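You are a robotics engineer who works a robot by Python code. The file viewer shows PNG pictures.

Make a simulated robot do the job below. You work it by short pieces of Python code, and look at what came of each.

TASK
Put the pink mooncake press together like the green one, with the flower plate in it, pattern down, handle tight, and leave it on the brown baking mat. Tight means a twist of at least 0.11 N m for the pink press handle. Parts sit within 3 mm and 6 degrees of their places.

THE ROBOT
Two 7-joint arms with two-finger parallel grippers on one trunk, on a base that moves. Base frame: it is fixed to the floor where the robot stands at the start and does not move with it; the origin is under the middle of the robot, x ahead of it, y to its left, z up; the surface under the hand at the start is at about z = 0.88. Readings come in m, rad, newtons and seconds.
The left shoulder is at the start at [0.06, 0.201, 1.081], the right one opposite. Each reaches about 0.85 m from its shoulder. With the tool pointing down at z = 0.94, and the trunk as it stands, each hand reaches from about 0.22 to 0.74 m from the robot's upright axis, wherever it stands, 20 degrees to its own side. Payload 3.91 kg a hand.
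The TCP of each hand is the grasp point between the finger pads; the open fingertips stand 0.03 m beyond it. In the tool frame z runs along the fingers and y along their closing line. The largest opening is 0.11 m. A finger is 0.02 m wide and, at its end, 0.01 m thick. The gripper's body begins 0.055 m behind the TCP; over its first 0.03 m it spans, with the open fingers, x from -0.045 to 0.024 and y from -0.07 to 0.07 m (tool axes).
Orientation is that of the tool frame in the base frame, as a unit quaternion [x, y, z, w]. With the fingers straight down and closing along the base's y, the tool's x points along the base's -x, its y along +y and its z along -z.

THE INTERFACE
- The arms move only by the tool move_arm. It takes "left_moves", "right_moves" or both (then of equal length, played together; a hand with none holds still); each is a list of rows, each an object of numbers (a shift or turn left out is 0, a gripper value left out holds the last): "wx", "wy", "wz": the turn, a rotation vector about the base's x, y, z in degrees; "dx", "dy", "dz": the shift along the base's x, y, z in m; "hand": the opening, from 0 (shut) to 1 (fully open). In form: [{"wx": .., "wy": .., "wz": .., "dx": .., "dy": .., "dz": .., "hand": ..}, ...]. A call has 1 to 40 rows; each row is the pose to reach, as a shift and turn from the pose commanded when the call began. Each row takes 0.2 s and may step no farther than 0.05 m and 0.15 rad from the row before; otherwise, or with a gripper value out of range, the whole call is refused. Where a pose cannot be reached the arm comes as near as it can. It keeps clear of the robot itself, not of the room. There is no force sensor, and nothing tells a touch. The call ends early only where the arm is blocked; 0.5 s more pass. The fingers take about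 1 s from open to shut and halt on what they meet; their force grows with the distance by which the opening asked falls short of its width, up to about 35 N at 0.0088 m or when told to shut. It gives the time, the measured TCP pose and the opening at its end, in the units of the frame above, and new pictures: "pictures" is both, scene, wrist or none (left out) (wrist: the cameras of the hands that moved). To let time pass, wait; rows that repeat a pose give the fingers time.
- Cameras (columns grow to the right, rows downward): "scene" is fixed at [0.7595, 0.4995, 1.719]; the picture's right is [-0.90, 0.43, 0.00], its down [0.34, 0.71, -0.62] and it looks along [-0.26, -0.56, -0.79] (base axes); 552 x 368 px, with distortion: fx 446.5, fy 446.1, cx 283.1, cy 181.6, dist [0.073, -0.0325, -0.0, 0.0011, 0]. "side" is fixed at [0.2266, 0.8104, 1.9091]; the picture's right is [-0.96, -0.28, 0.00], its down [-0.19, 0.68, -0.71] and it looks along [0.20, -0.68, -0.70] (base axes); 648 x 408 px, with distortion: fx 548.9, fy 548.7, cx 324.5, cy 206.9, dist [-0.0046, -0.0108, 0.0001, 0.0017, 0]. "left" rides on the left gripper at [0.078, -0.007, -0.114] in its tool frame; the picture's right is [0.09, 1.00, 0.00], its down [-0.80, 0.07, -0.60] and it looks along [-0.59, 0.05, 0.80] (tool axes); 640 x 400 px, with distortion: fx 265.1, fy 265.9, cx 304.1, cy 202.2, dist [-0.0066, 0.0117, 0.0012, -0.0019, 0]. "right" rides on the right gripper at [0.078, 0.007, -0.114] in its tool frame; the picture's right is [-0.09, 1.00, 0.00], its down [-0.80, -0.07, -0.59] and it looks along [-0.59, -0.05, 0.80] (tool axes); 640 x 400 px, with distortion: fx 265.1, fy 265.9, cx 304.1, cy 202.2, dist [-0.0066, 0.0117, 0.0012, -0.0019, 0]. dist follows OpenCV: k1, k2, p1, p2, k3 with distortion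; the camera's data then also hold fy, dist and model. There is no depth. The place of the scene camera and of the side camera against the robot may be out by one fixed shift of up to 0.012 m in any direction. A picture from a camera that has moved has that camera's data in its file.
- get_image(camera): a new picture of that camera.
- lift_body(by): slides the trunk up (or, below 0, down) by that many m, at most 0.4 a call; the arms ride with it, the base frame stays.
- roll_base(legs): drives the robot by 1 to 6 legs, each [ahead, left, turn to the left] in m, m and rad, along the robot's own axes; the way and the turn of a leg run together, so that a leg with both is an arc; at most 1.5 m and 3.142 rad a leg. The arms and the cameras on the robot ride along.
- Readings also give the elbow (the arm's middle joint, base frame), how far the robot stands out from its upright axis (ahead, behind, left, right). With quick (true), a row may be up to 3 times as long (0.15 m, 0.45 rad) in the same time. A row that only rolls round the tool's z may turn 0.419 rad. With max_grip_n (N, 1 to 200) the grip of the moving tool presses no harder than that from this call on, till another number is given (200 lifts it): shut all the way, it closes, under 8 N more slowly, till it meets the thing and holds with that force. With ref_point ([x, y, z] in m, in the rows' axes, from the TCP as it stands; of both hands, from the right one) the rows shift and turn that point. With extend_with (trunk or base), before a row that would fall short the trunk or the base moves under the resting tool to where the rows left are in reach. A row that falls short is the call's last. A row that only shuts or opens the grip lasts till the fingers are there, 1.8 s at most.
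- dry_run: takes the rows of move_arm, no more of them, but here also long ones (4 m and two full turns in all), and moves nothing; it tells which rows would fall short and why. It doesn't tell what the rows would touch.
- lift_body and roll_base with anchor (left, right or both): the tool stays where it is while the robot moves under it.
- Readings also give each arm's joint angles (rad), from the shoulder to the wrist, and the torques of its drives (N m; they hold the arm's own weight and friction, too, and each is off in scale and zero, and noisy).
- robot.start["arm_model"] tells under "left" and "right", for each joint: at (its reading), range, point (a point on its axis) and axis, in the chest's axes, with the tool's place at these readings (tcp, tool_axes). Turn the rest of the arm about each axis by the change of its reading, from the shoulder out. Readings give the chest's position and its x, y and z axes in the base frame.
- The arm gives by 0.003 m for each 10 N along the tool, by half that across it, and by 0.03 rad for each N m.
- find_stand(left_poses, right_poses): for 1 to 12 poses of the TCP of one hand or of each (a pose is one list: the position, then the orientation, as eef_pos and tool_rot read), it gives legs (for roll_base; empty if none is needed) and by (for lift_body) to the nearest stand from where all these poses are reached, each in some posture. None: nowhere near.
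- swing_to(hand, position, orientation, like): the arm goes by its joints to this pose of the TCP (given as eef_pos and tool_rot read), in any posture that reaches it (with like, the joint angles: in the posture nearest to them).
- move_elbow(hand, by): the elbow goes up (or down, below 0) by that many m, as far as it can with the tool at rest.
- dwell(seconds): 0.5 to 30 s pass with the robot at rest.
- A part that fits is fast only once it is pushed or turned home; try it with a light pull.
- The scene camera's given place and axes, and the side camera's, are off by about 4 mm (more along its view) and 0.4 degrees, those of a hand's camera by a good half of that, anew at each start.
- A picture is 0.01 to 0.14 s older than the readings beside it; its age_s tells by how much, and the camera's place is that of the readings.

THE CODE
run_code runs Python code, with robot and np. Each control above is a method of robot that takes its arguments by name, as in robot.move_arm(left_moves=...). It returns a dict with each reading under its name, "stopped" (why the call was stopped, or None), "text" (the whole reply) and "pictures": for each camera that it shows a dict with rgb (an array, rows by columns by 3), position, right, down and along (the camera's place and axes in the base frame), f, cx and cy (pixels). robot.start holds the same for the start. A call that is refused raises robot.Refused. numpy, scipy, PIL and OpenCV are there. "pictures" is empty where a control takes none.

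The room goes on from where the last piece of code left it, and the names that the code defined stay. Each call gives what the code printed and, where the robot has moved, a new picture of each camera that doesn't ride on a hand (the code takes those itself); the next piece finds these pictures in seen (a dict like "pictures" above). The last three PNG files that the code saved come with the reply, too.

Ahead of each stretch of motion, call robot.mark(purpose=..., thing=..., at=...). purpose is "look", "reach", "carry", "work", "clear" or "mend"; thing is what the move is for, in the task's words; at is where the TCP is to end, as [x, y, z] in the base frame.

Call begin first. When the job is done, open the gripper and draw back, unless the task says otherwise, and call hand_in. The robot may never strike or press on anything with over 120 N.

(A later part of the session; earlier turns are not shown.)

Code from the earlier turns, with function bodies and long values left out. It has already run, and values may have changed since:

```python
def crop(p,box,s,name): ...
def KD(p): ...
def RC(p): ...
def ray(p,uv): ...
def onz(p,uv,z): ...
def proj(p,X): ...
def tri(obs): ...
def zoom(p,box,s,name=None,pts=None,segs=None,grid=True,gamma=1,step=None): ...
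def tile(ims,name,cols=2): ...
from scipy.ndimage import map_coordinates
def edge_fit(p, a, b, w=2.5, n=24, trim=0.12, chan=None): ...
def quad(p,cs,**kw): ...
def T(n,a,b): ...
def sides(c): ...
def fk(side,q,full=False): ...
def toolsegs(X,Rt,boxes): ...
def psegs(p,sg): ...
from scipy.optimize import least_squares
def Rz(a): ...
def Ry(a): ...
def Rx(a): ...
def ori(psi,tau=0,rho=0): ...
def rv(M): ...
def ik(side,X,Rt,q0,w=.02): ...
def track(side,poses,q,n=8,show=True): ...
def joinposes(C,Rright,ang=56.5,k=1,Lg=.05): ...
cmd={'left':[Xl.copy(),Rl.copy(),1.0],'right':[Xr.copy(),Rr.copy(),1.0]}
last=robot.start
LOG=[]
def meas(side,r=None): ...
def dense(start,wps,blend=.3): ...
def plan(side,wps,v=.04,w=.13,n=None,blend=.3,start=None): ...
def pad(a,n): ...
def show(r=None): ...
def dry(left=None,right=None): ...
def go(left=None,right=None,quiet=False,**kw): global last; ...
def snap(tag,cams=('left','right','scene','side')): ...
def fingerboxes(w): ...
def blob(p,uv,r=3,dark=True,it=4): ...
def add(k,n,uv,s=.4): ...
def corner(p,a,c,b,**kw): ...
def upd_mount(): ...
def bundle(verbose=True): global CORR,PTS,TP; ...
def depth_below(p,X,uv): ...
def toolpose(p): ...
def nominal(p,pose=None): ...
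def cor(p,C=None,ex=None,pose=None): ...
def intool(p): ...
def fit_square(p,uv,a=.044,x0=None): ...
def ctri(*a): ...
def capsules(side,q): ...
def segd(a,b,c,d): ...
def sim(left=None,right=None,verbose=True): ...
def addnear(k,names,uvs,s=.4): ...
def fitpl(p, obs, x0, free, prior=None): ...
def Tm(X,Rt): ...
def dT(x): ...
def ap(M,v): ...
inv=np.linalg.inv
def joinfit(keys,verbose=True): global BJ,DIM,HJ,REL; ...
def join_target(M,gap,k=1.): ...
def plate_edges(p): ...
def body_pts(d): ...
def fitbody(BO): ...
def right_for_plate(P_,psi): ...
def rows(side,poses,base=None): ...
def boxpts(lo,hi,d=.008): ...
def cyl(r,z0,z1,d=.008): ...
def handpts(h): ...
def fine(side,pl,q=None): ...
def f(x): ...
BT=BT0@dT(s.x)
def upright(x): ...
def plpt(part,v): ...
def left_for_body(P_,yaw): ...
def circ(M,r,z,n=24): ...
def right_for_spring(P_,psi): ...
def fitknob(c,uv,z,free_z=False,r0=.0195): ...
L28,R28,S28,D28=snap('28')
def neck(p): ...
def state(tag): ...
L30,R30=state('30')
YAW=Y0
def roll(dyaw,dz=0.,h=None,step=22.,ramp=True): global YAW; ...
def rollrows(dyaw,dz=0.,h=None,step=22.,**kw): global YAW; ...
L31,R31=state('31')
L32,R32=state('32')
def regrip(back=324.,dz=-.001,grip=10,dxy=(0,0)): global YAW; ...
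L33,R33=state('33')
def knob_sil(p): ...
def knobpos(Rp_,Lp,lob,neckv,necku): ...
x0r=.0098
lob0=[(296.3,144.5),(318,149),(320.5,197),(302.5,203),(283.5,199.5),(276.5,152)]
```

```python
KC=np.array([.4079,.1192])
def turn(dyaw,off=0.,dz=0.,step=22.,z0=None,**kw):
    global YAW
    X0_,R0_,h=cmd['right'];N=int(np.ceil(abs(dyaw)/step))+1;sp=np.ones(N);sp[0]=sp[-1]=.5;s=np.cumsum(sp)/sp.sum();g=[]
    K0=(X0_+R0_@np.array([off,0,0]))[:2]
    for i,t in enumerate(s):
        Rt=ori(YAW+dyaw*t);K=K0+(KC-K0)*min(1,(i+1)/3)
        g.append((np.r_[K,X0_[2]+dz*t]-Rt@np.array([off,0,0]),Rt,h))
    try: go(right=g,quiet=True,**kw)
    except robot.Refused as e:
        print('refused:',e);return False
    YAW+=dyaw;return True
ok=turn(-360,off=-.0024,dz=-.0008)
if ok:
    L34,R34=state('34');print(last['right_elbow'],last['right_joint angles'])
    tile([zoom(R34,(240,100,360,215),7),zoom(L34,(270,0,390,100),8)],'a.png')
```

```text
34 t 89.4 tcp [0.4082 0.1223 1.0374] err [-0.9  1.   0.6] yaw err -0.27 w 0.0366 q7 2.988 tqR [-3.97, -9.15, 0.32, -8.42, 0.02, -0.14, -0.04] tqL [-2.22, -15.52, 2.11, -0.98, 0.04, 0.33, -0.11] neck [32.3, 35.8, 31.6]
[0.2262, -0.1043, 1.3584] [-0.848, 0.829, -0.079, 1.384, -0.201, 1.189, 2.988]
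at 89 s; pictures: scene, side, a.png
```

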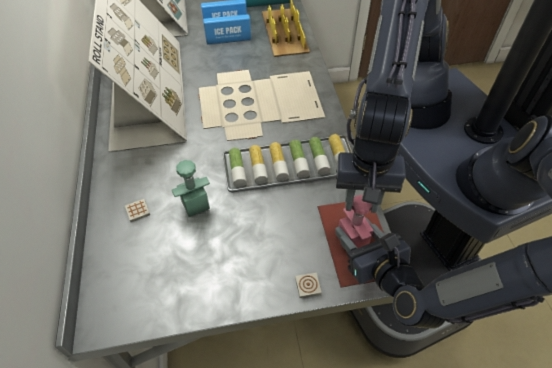

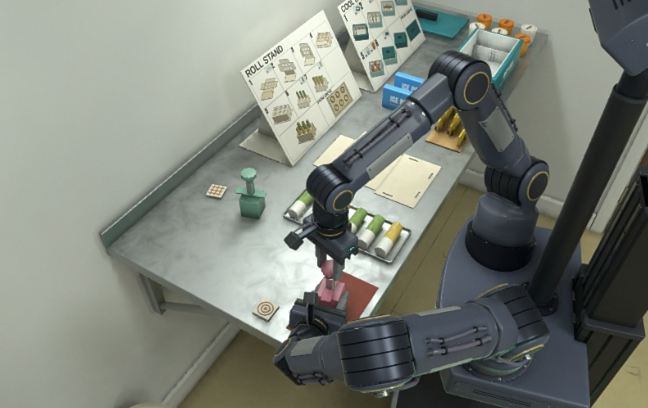

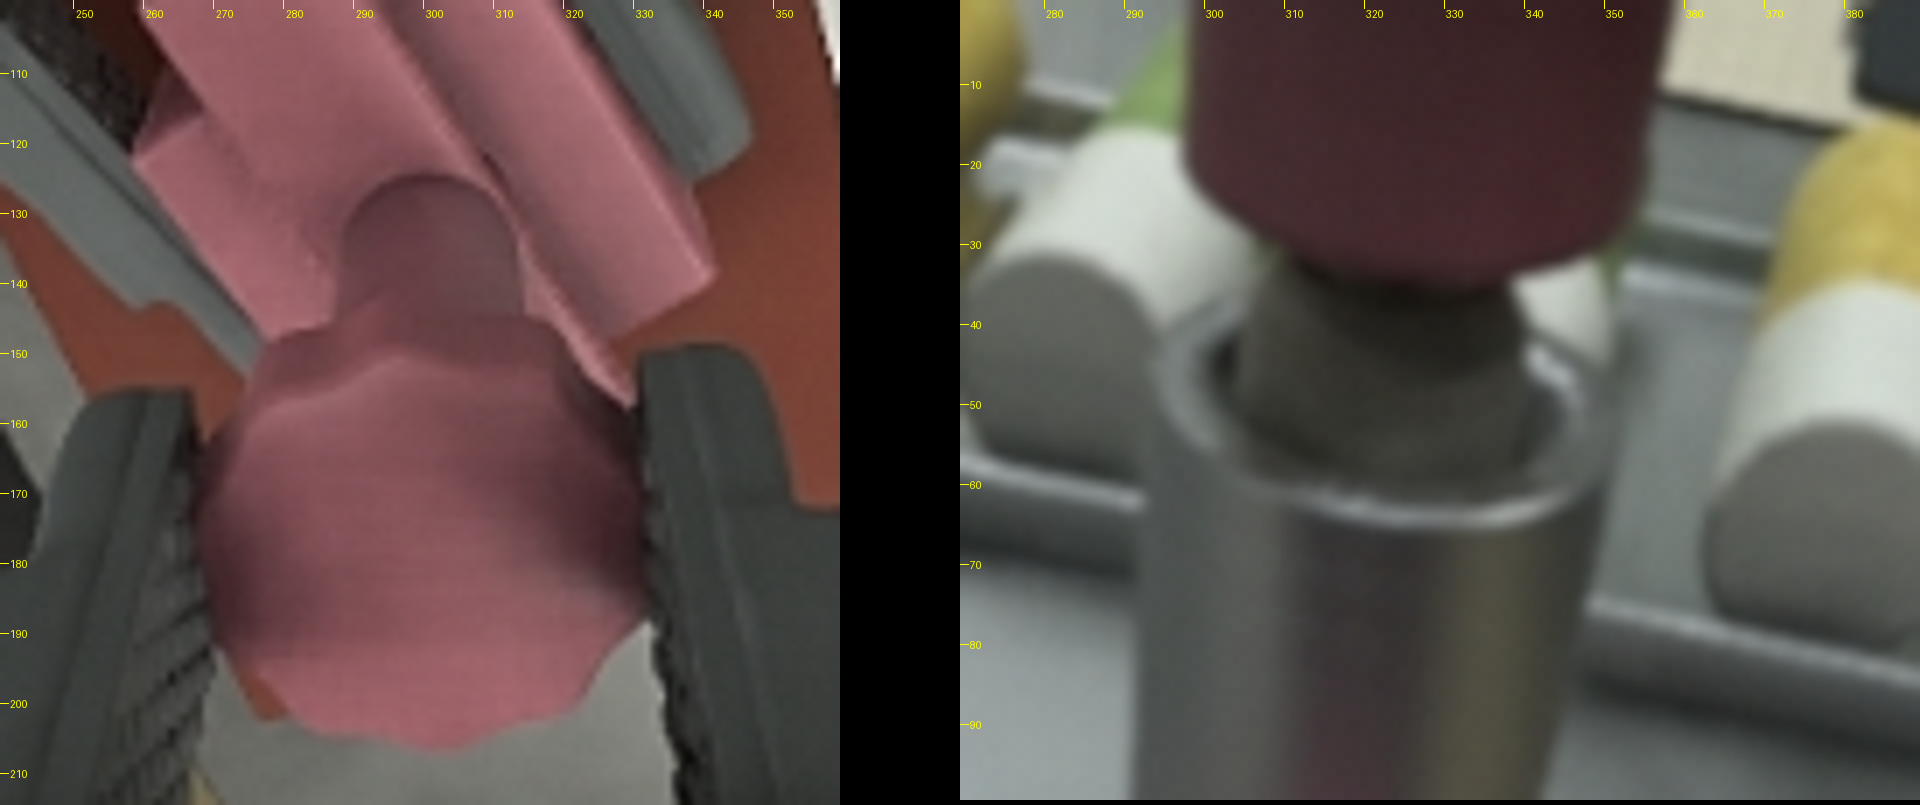

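```python
def regrip(back=360.,dz=-.001,grip=10):
    global YAW
    X0_,R0_,_=cmd['right'];X1_=np.r_[KC,X0_[2]+dz]
    g=[(X0_,R0_,.46)]+[(X0_+(X1_-X0_)*min(1,(i+1)/4),p[1],.46) for i,p in enumerate(roll(back,0.,.46,step=23.))]
    r=dry(None,g);assert 'every row' in r['text']
    go(right=g,quiet=True);YAW+=back
    go(right=[(X1_,ori(YAW),0.)],quiet=True,max_grip_n=grip)
def knoboff(p):
    # shift of the handle's far edge in the right picture against the first, centred grip
    im=p['rgb'].astype(float);red=(im[...,0]-im[...,1])/(im.sum(2)+20);col=red[185:215,300:305].mean(1);hi=col[:5].mean();i=np.where(col<hi*.5)[0][0]
    return 185+i-1+(col[i-1]-hi*.5)/(col[i-1]-col[i])
print([round(knoboff(p),1) for p in(R28,R30,R31,R32,R33,R34)])
regrip(360,dz=-.0007,grip=6)
L35,R35=state('35');print(knoboff(R35))
tile([zoom(R35,(240,100,360,215),7),zoom(L35,(270,0,390,100),8)],'a.png')
```

```text
[np.float64(203.0), np.float64(203.2), np.float64(204.4), np.float64(203.5), np.float64(206.7), np.float64(206.7)]
dry 18 every row is in reach
35 t 95.6 tcp [0.4085 0.1191 1.0362] err [ 0.6 -0.1  0.1] yaw err -0.05 w 0.037 q7 -2.768 tqR [-5.93, -10.74, 3.84, -5.0, -0.03, -0.03, -0.07] tqL [-2.37, -15.86, 2.04, -0.96, 0.0, 0.17, -0.07] neck [29.6, 34.2, 30.2]
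205.20280539903678
at 96 s; pictures: scene, side, a.png
```

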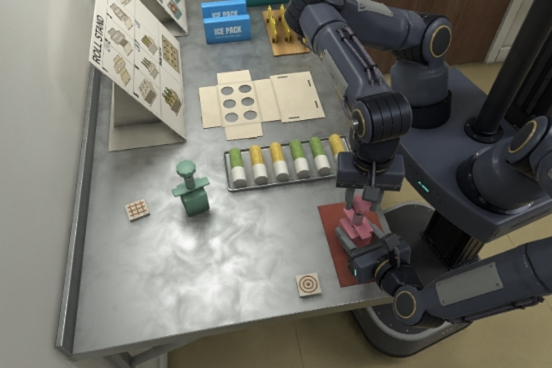

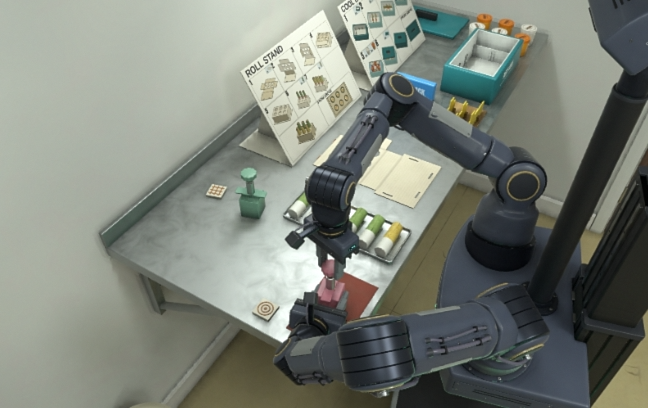

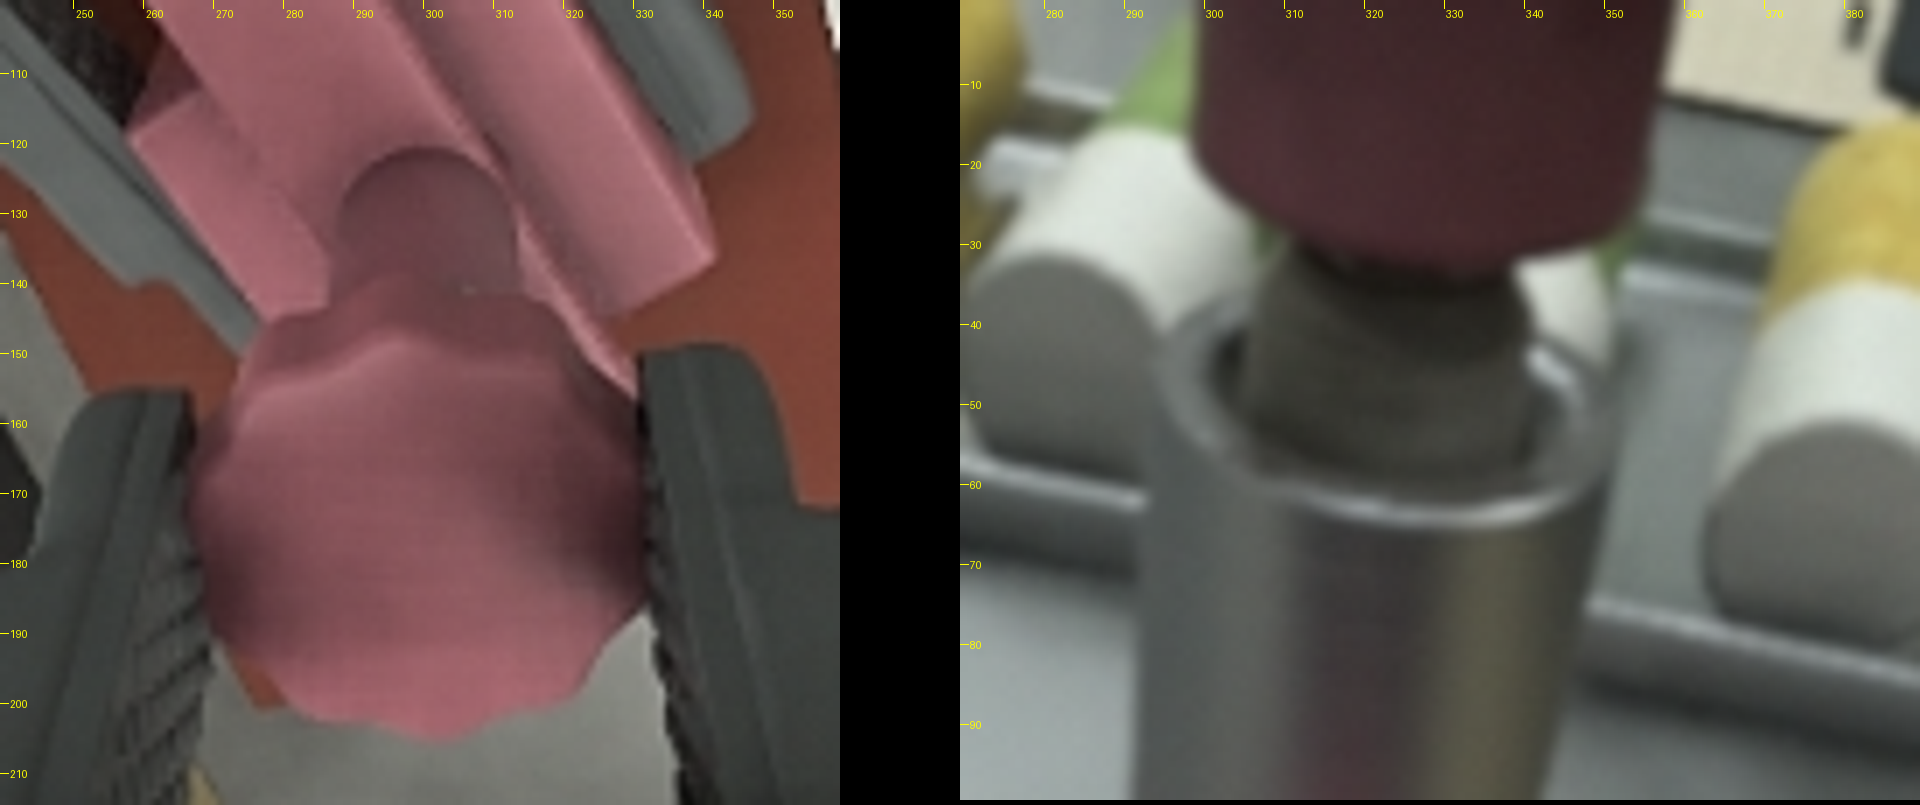

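```python
def lobephase(p):
    # phase of the lobes on the handle's far edge (tool frame), from its outline against the background
    im=p['rgb'].astype(float);red=(im[...,0]-im[...,1])/(im.sum(2)+20);c=intool(p);out=[]
    A=np.radians(np.arange(125,236,2.));rr=np.arange(.013,.026,.0001)
    for a in A:
        uv=proj(c,np.c_[rr*np.cos(a),rr*np.sin(a),np.full(len(rr),.0185)]);v=map_coordinates(red,[uv[:,1],uv[:,0]],order=1);g=-np.gradient(v);g=np.clip(g,0,None)**3
        out.append((g*rr).sum()/g.sum())
    M=np.c_[np.ones(len(A)),np.cos(A),np.sin(A),np.cos(10*A),np.sin(10*A)];co=np.linalg.lstsq(M,np.array(out),rcond=None)[0]
    return round(float(np.degrees(np.arctan2(co[4],co[3]))/10),1),round(float(np.hypot(co[3],co[4])*1e3),2)
print([lobephase(p) for p in(R28,R30,R31,R32,R33,R34,R35)])
turn(-180,off=-.0008,dz=-.0005)
L36,R36=state('36');print(lobephase(R36))
if abs(last['right_joint torques'][6])<.11 and abs(lobephase(R36)[0]-lobephase(R35)[0])<3:
    turn(-180,off=-.0008,dz=-.0005)
    L36,R36=state('36b');print(lobephase(R36))
tile([zoom(R36,(240,100,360,215),7),zoom(L36,(270,0,390,100),8)],'a.png')
```

```text
[(1.3, 0.68), (0.5, 0.66), (0.1, 0.57), (0.3, 0.71), (3.1, 0.46), (3.5, 0.58), (3.4, 0.67)]
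36 t 98.0 tcp [0.4068 0.1184 1.0358] err [-0.7 -0.1  0.2] yaw err -0.25 w 0.037 q7 0.166 tqR [-5.99, -10.42, 2.26, -7.4, 0.04, 0.07, -0.02] tqL [-2.37, -15.94, 1.95, -1.0, 0.0, 0.25, 0.0] neck [28.6, 34.6, 31.6]
(0.1, 0.41)
at 98 s; pictures: scene, side, a.png
```

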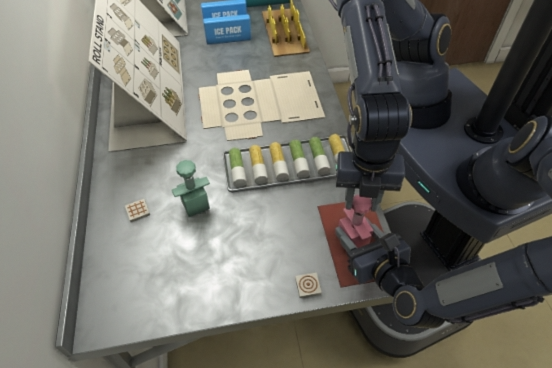

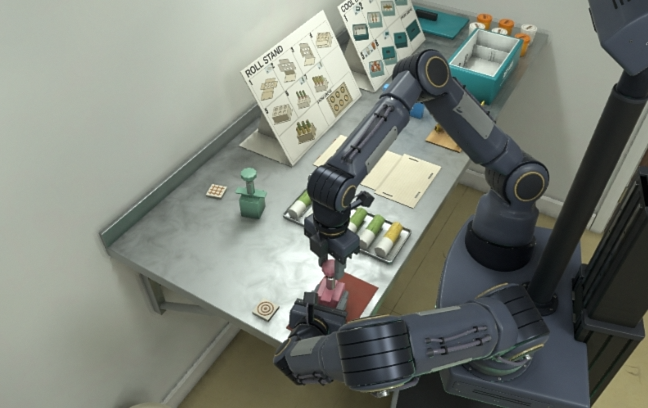

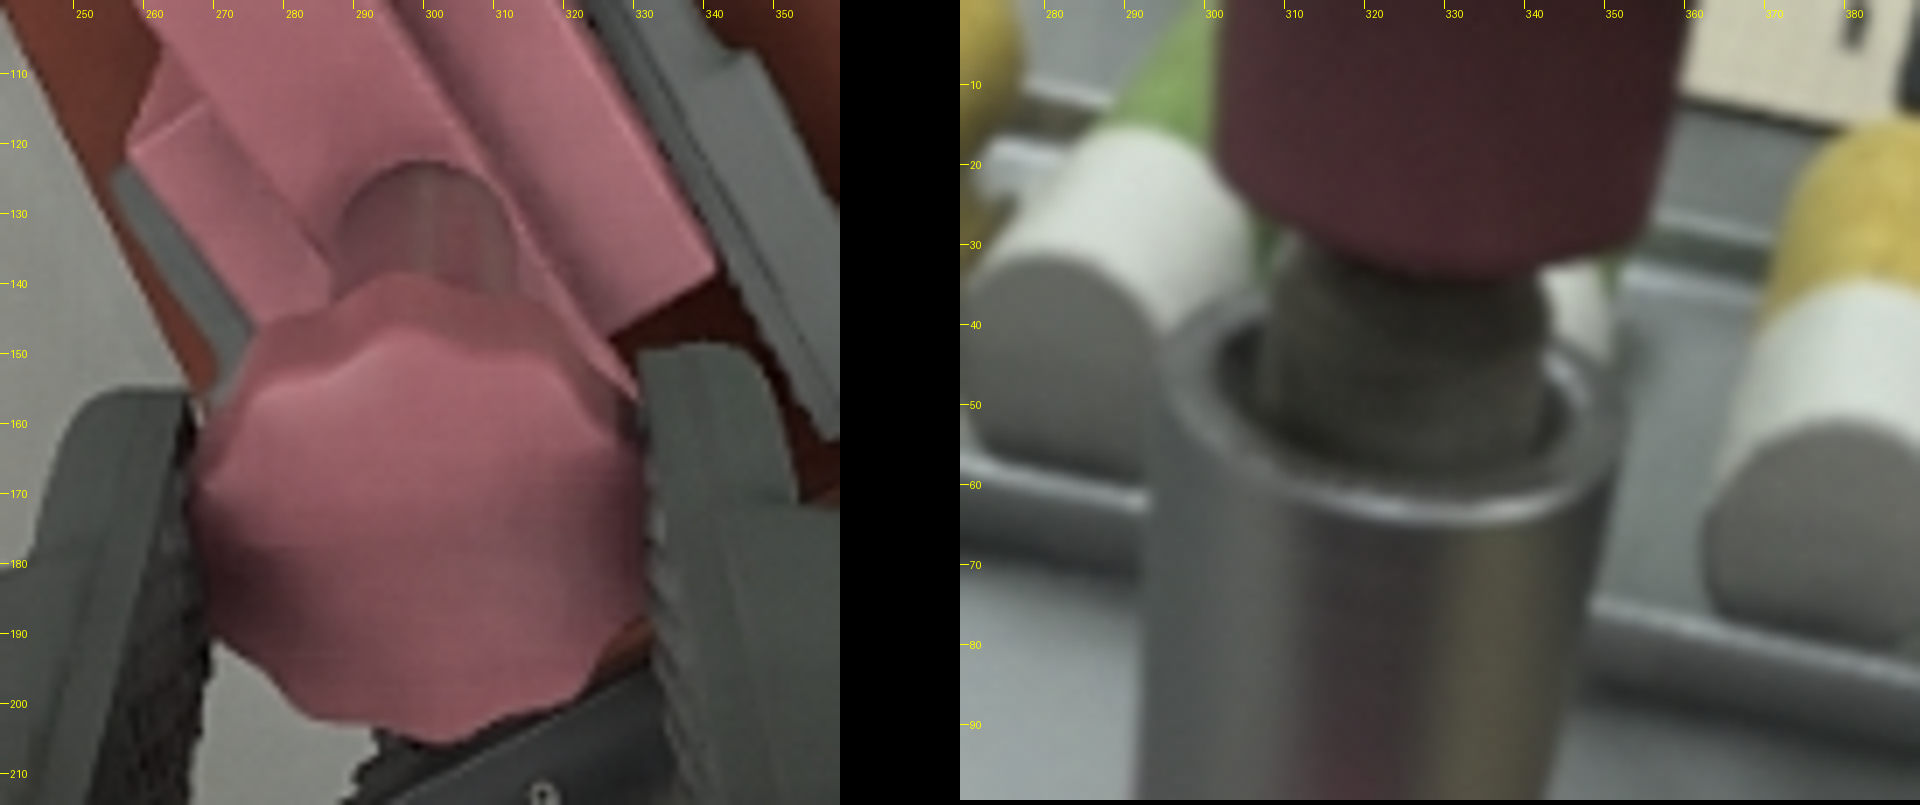

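```python
turn(-180,off=-.0008,dz=-.0009)
L37,R37=state('37');print(lobephase(R37))
tile([zoom(R37,(240,100,360,215),7),zoom(L37,(270,0,390,100),8)],'a.png')
```

```text
37 t 100.4 tcp [0.408  0.12   1.0353] err [-0.3  0.1  0.6] yaw err -0.33 w 0.037 q7 2.95 tqR [-4.87, -9.83, -0.1, -9.24, 0.06, -0.11, 0.0] tqL [-2.03, -16.13, 1.99, -0.96, 0.03, 0.14, -0.08] neck [35.3, 39.3, 35.3]
(3.4, 0.75)
at 100 s; pictures: scene, side, a.png
```

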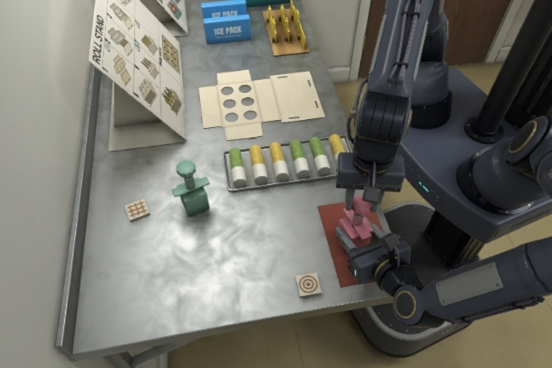

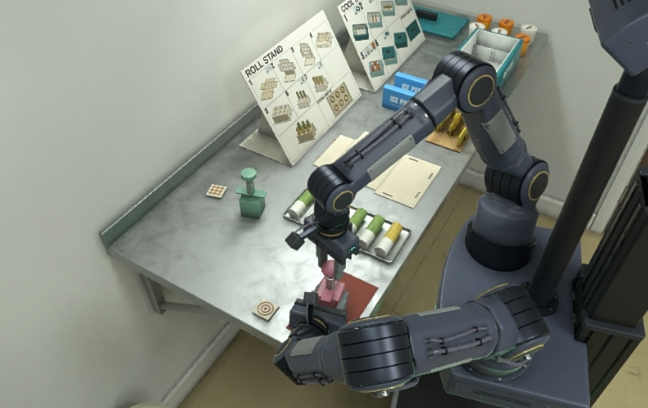

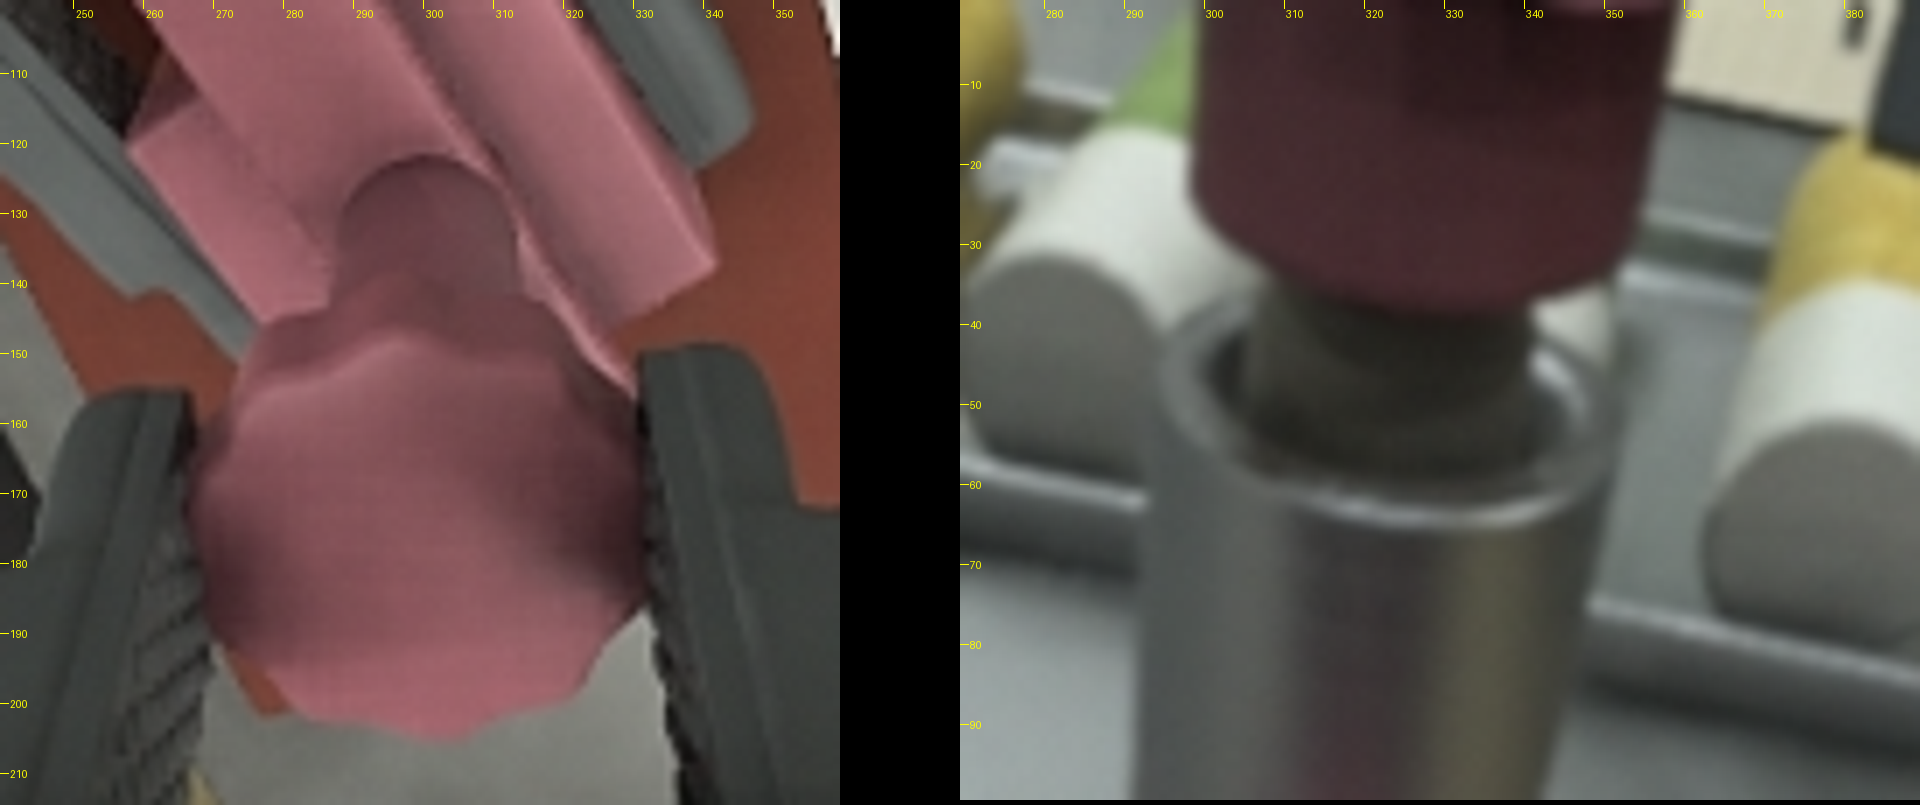

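```python
regrip(360,dz=-.0006,grip=6)
L38,R38=state('38');print(knoboff(R38),lobephase(R38))
off=-.0008 if knoboff(R38)<206 else -.0016
ims=[zoom(R38,(255,130,345,215),5)]
for i in range(4):
    turn(-90,off=off,dz=-.0003)
    L39,R39=state(f'39{i}');print(lobephase(R39));ims.append(zoom(R39,(255,130,345,215),5))
    ph=lobephase(R39)
    if last['right_joint torques'][6]>.07 or last['right_width']>.0376 or not -1.5<ph[0]<5.5: break
ims.append(zoom(L39,(280,0,370,85),5))
tile(ims,'a.png',3)
```

```text
dry 18 every row is in reach
38 t 108.4 tcp [0.4079 0.1198 1.0346] err [-0.   0.6  0.5] yaw err -0.21 w 0.0367 q7 -2.775 tqR [-6.28, -11.06, 3.53, -4.7, -0.05, -0.07, -0.02] tqL [-2.37, -15.74, 1.95, -1.02, -0.03, 0.13, -0.05] neck [34.9, 39.2, 35.1]
206.09835668263807 (3.2, 0.65)
390 t 110.0 tcp [0.4088 0.118  1.0343] err [-0.4 -0.4  0.5] yaw err -0.2 w 0.0367 q7 -1.299 tqR [-5.94, -10.95, 2.66, -5.34, -0.07, 0.15, -0.01] tqL [-2.23, -15.03, 1.96, -1.08, -0.08, 0.32, -0.07] neck [None, None, 32.6]
(0.7, 0.42)
391 t 111.5 tcp [0.4058 0.1183 1.0339] err [-1.3  0.5  0.4] yaw err -0.17 w 0.0367 q7 0.147 tqR [-5.5, -10.06, 1.84, -5.25, 0.29, 0.24, -0.04] tqL [-2.22, -16.27, 1.87, -0.87, 0.0, -0.12, -0.05] neck [33.5, 39.3, 36.9]
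(-1.1, 0.45)
392 t 113.0 tcp [0.4068 0.1204 1.0338] err [0.3 0.4 0.6] yaw err 0.12 w 0.0367 q7 1.555 tqR [-4.61, -10.12, 1.34, -8.68, -0.04, 0.01, -0.06] tqL [-2.08, -16.24, 2.04, -0.94, 0.01, 0.18, -0.06] neck [None, None, 39.0]
(-0.4, 0.53)
393 t 114.7 tcp [0.4096 0.12   1.0332] err [ 0.9 -0.6  0.3] yaw err 0.07 w 0.0367 q7 2.913 tqR [-4.24, -10.24, -0.07, -9.58, -0.04, -0.24, -0.07] tqL [-2.6, -16.11, 1.78, -0.94, -0.08, 0.1, -0.05] neck [40.4, 43.9, 38.8]
(3.4, 0.73)
at 115 s; pictures: scene, side, a.png
```

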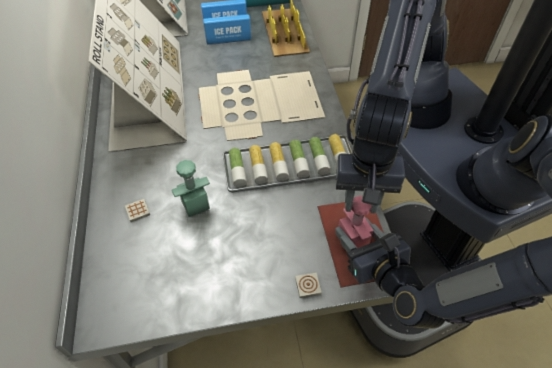

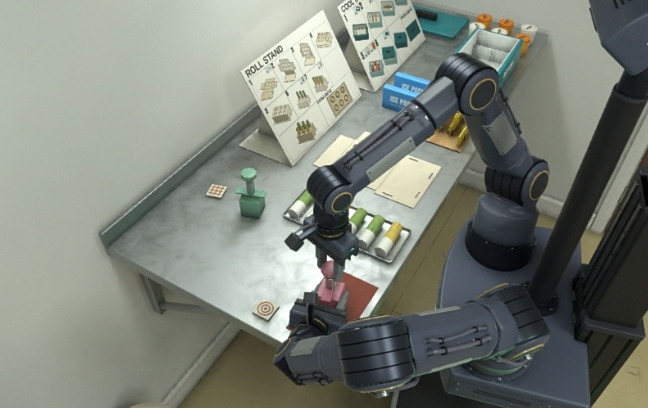

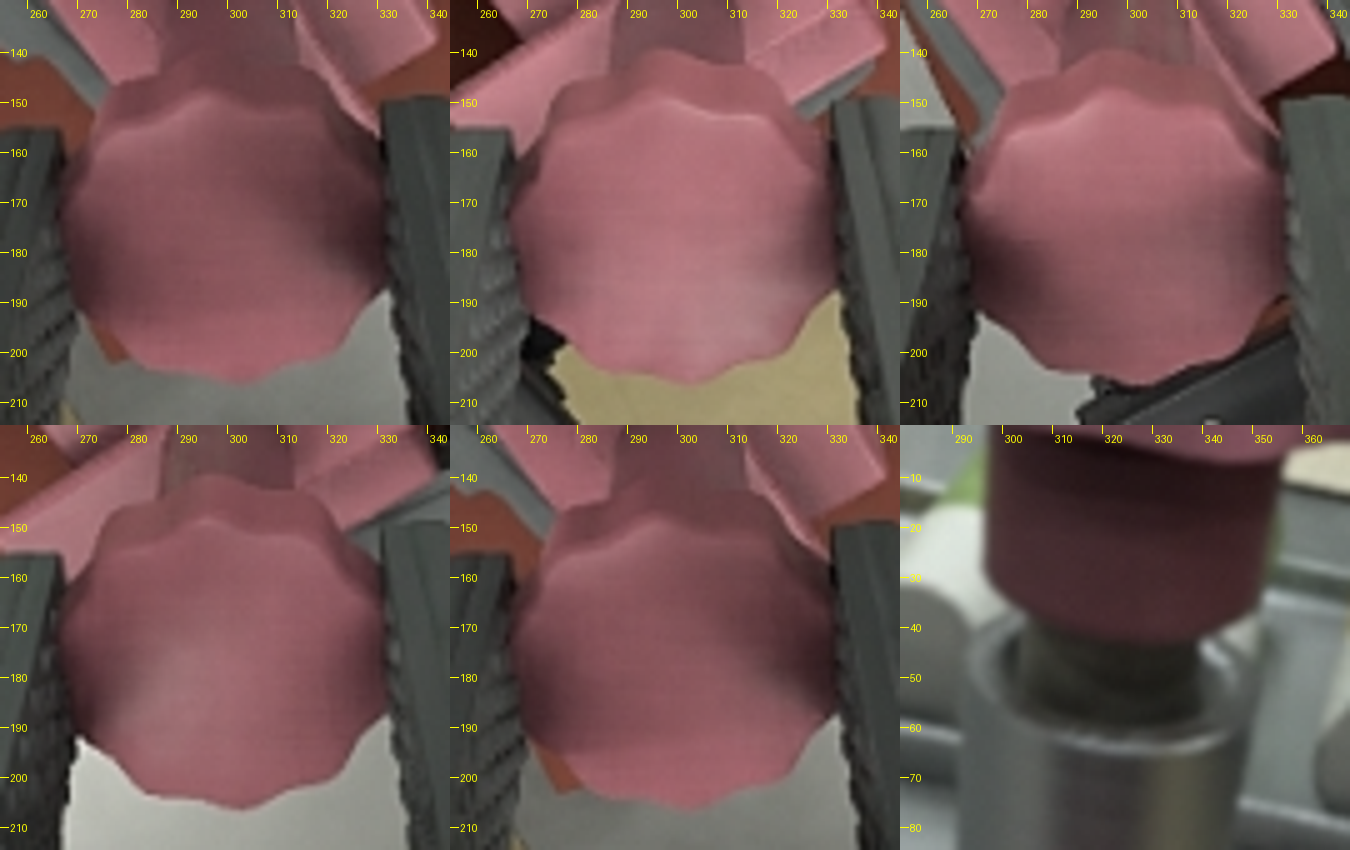

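```python
regrip(288,dz=-.0005,grip=6)
L40,R40=state('40');print(knoboff(R40),lobephase(R40))
off=-(knoboff(R40)-203.6)*.0006
ims=[zoom(R40,(255,130,345,215),5)]
for i in range(4):
    turn(-45,off=off,dz=-.00015,step=18)
    L41,R41=state(f'41{i}');ph=lobephase(R41);print(ph);ims.append(zoom(R41,(255,130,345,215),5))
    if abs(last['right_joint torques'][6]+.03)>.09 or last['right_width']>.0374 or not -2<ph[0]<5.5: break
ims.append(zoom(L41,(280,0,370,85),5))
tile(ims,'a.png',3)
```

```text
dry 15 every row is in reach
40 t 120.0 tcp [0.4077 0.1188 1.0334] err [-0.2 -0.4  1. ] yaw err 0.18 w 0.0367 q7 -1.611 tqR [-5.34, -10.28, 2.93, -4.63, 0.11, 0.0, -0.03] tqL [-2.33, -15.69, 1.99, -0.97, -0.02, 0.12, -0.06] neck [None, None, None]
206.5865050606795 (-0.4, 0.58)
410 t 121.2 tcp [0.4089 0.1175 1.0326] err [ 0.1 -0.2  0.3] yaw err 0.1 w 0.0369 q7 -0.888 tqR [-5.15, -9.7, 2.09, -6.68, -0.07, -0.01, 0.09] tqL [-2.43, -16.38, 1.72, -0.88, -0.05, 0.06, -0.01] neck [38.6, 42.7, 39.0]
(-4.0, 0.44)
at 121 s; pictures: scene, side, a.png
```

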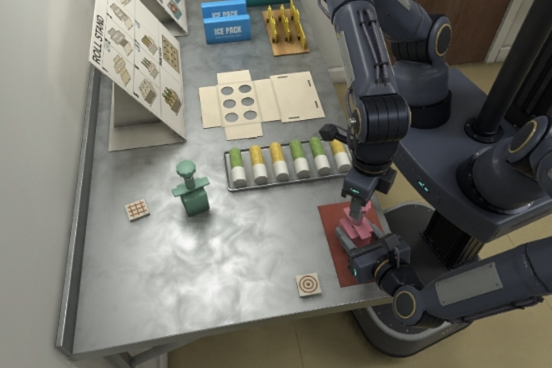

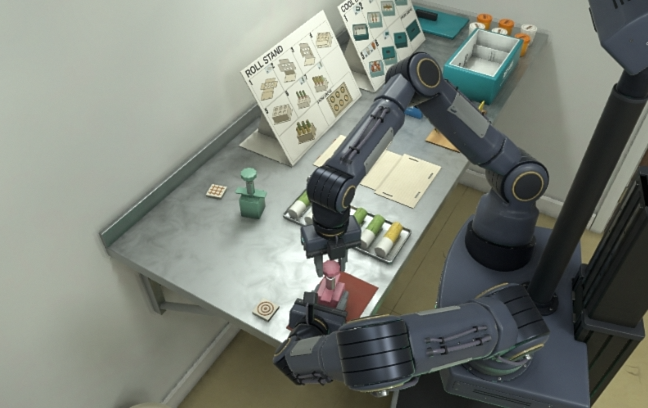

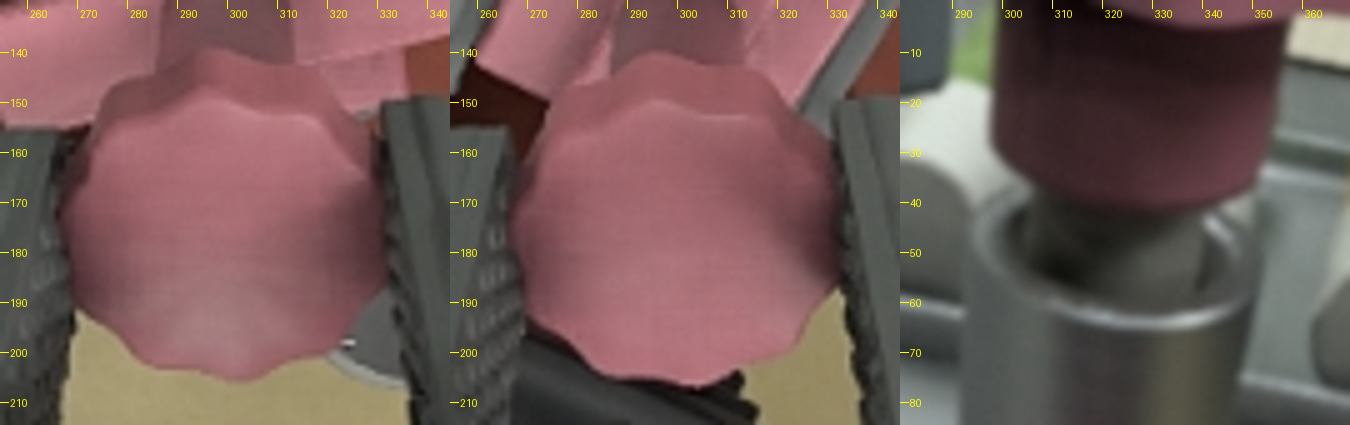

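```python
base7=[l[1]['right_joint torques'][6] for l in LOG[:-1] if l[1]['time_s']>60];print('baseline',np.mean(base7),np.std(base7),len(base7))
B7=np.mean(base7)
def nudge(d,**kw):
    global YAW
    X0_,R0_,h=cmd['right'];K=X0_+R0_@np.array([off,0,0]);g=[]
    for t in(.34,.67,1):
        Rt=ori(YAW+d*t);g.append((K-Rt@np.array([off,0,0]),Rt,h))
    go(right=g,quiet=True,**kw);YAW+=d
robot.mark(purpose='work',thing='tighten the pink press handle',at=cmd['right'][0].tolist())
nudge(-6,max_grip_n=12)
L42,R42=state('42');print(lobephase(R42),'torque',last['right_joint torques'][6]-B7)
tile([zoom(R41,(255,130,345,215),7),zoom(R42,(255,130,345,215),7),zoom(L41,(280,0,370,85),7),zoom(L42,(280,0,370,85),7)],'a.png',2)
```

```text
baseline -0.027391304347826086 0.03273309604298907 23
42 t 122.1 tcp [0.4091 0.1173 1.033 ] err [ 0.4 -0.3  0.8] yaw err 0.68 w 0.0367 q7 -0.801 tqR [-4.73, -10.36, 1.6, -6.0, -0.16, 0.06, 0.19] tqL [-2.32, -15.56, 1.81, -1.06, -0.07, 0.24, 0.0] neck [38.8, 42.9, 39.2]
(-5.1, 0.27) torque 0.21739130434782608
at 122 s; pictures: scene, side, a.png
```

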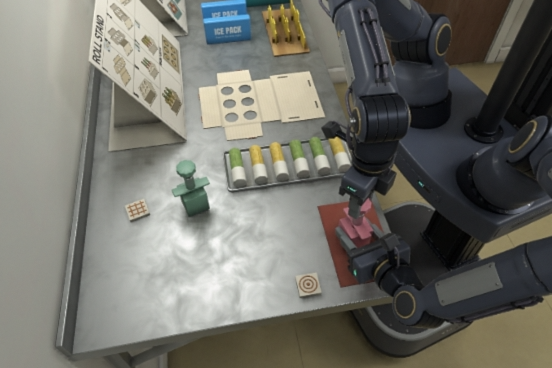

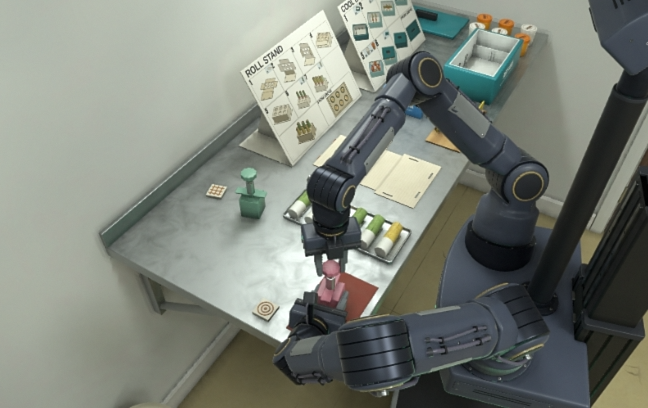

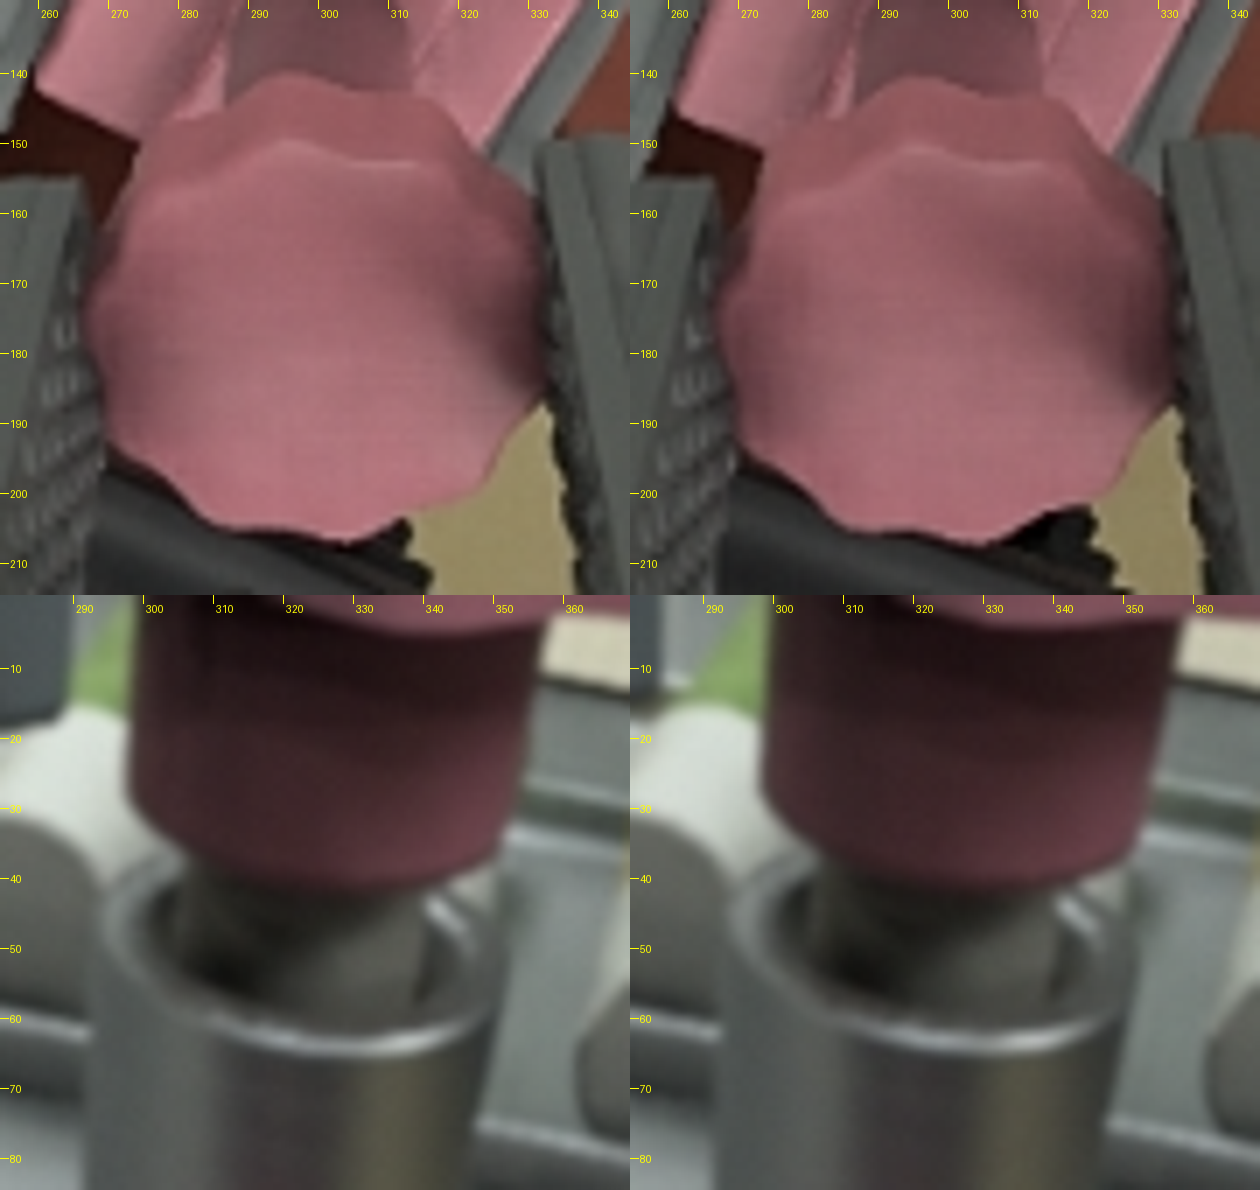

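```python
tq=[last['right_joint torques'][6]];tl=[last['left_joint torques'][6]]
for i in range(4):
    last=robot.dwell(seconds=.5);tq.append(last['right_joint torques'][6]);tl.append(last['left_joint torques'][6])
bl=np.mean([l[1]['left_joint torques'][6] for l in LOG[:-2] if l[1]['time_s']>60])
print(tq,'mean twist',np.mean(tq)-B7,'left check',(np.mean(tl)-bl)/np.cos(np.radians(72)));show()
```

```text
[0.19, 0.16, 0.13, 0.14, 0.11] mean twist 0.17339130434782607 left check 0.19782224245063934
t 124.1 stopped None
left  [0.4084 0.1302 0.9224] err mm [-0.7 -0.2  0.6] deg [-0.15  0.01 -0.25] w 0.0502 
      q [0.635, 0.836, 0.311, 1.873, 0.693, 1.021, 0.623] tq [-2.23, -15.74, 1.83, -0.94, -0.01, 0.17, 0.02] elb [0.2628, 0.4186, 1.2441]
right [0.4084 0.1171 1.0331] err mm [-0.3 -0.5  0.8] deg [0.06 0.1  0.64] w 0.0367 
      q [-0.391, 0.932, 0.681, 1.408, -0.757, 1.354, -0.801] tq [-4.96, -9.67, 1.86, -6.66, -0.2, 0.0, 0.11] elb [0.3124, -0.1746, 1.3064]
chest [0.0014, 0.0002, 1.0804] [-0.0013, 0.0034, -0.0]
at 124 s; pictures: scene, side
```

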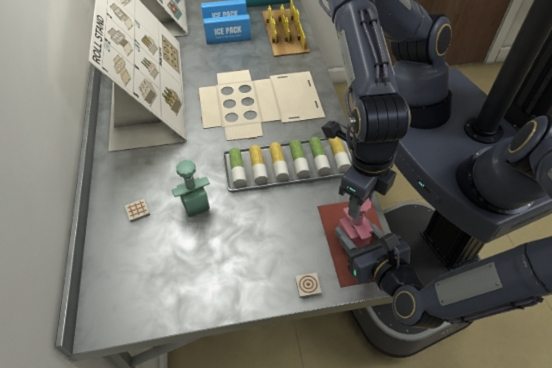

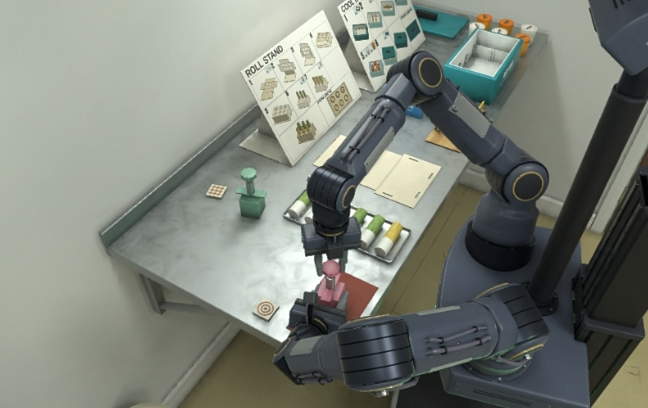

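```python
XR_,RR_,_=cmd['right'];XL_,RL_,_=cmd['left']
XRe=XR_+[0,-.11,.10];XLe=XL_-RL_[:,2]*.11+[0,0,.03]
robot.mark(purpose='clear',thing='pink mooncake press',at=XRe.tolist())
go(right=[(XR_,RR_,.52)],quiet=True)
go(left=[(XL_,RL_,.66)],quiet=True);print(last['left_width'],last['right_width'])
pr=plan('right',[(XR_+[0,0,.065],None,.6),(XRe,None,1.)],blend=.4,v=.03)
pl=plan('left',[(XL_-RL_[:,2]*.075,None,.72),(XLe,None,1.)],blend=.3,v=.025)
sim(pl,pr);r_=dry(pl,pr);assert 'every row' in r_['text']
go(pl,pr)
L43,R43,S43,D43=snap('43')
tile([zoom(L43,(200,0,420,240),4),zoom(S43,(325,180,395,260),12)],'a.png')
tile([zoom(R43,(0,0,640,260),2),zoom(D43,(170,145,390,360),3)],'b.png',1)
```

```text
0.0722 0.0568
arm-arm mm [ 61  79 110 137 157 178 194 203] {'green': 248, 'easel': 419, 'table': 15} {'left': array([0.75, 0.66, 0.27, 1.71, 0.59, 1.37, 0.75]), 'right': array([-0.21,  0.6 ,  0.71,  1.48, -0.6 ,  1.51, -1.02])}
dry 8 every row is in reach
t 128.4 stopped None
left  [0.4107 0.2341 0.9865] err mm [-2.  -0.8  0.5] deg [0.21 0.07 0.11] w 0.1097 
      q [0.74, 0.649, 0.25, 1.726, 0.604, 1.365, 0.735] tq [-2.65, -16.96, 2.68, -1.82, 0.68, 0.93, 0.04] elb [0.2095, 0.4207, 1.286]
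right [0.4083 0.0067 1.1329] err mm [-0.4 -0.9  0.6] deg [-0.06 -0.1   0.07] w 0.1101 
      q [-0.18, 0.609, 0.775, 1.489, -0.627, 1.522, -0.991] tq [-5.68, -8.0, 2.04, -7.76, 0.0, 0.02, -0.02] elb [0.2496, -0.265, 1.3519]
chest [0.0015, -0.0, 1.0803] [-0.0013, 0.0034, -0.0]
at 128 s; pictures: scene, side, a.png, b.png
```

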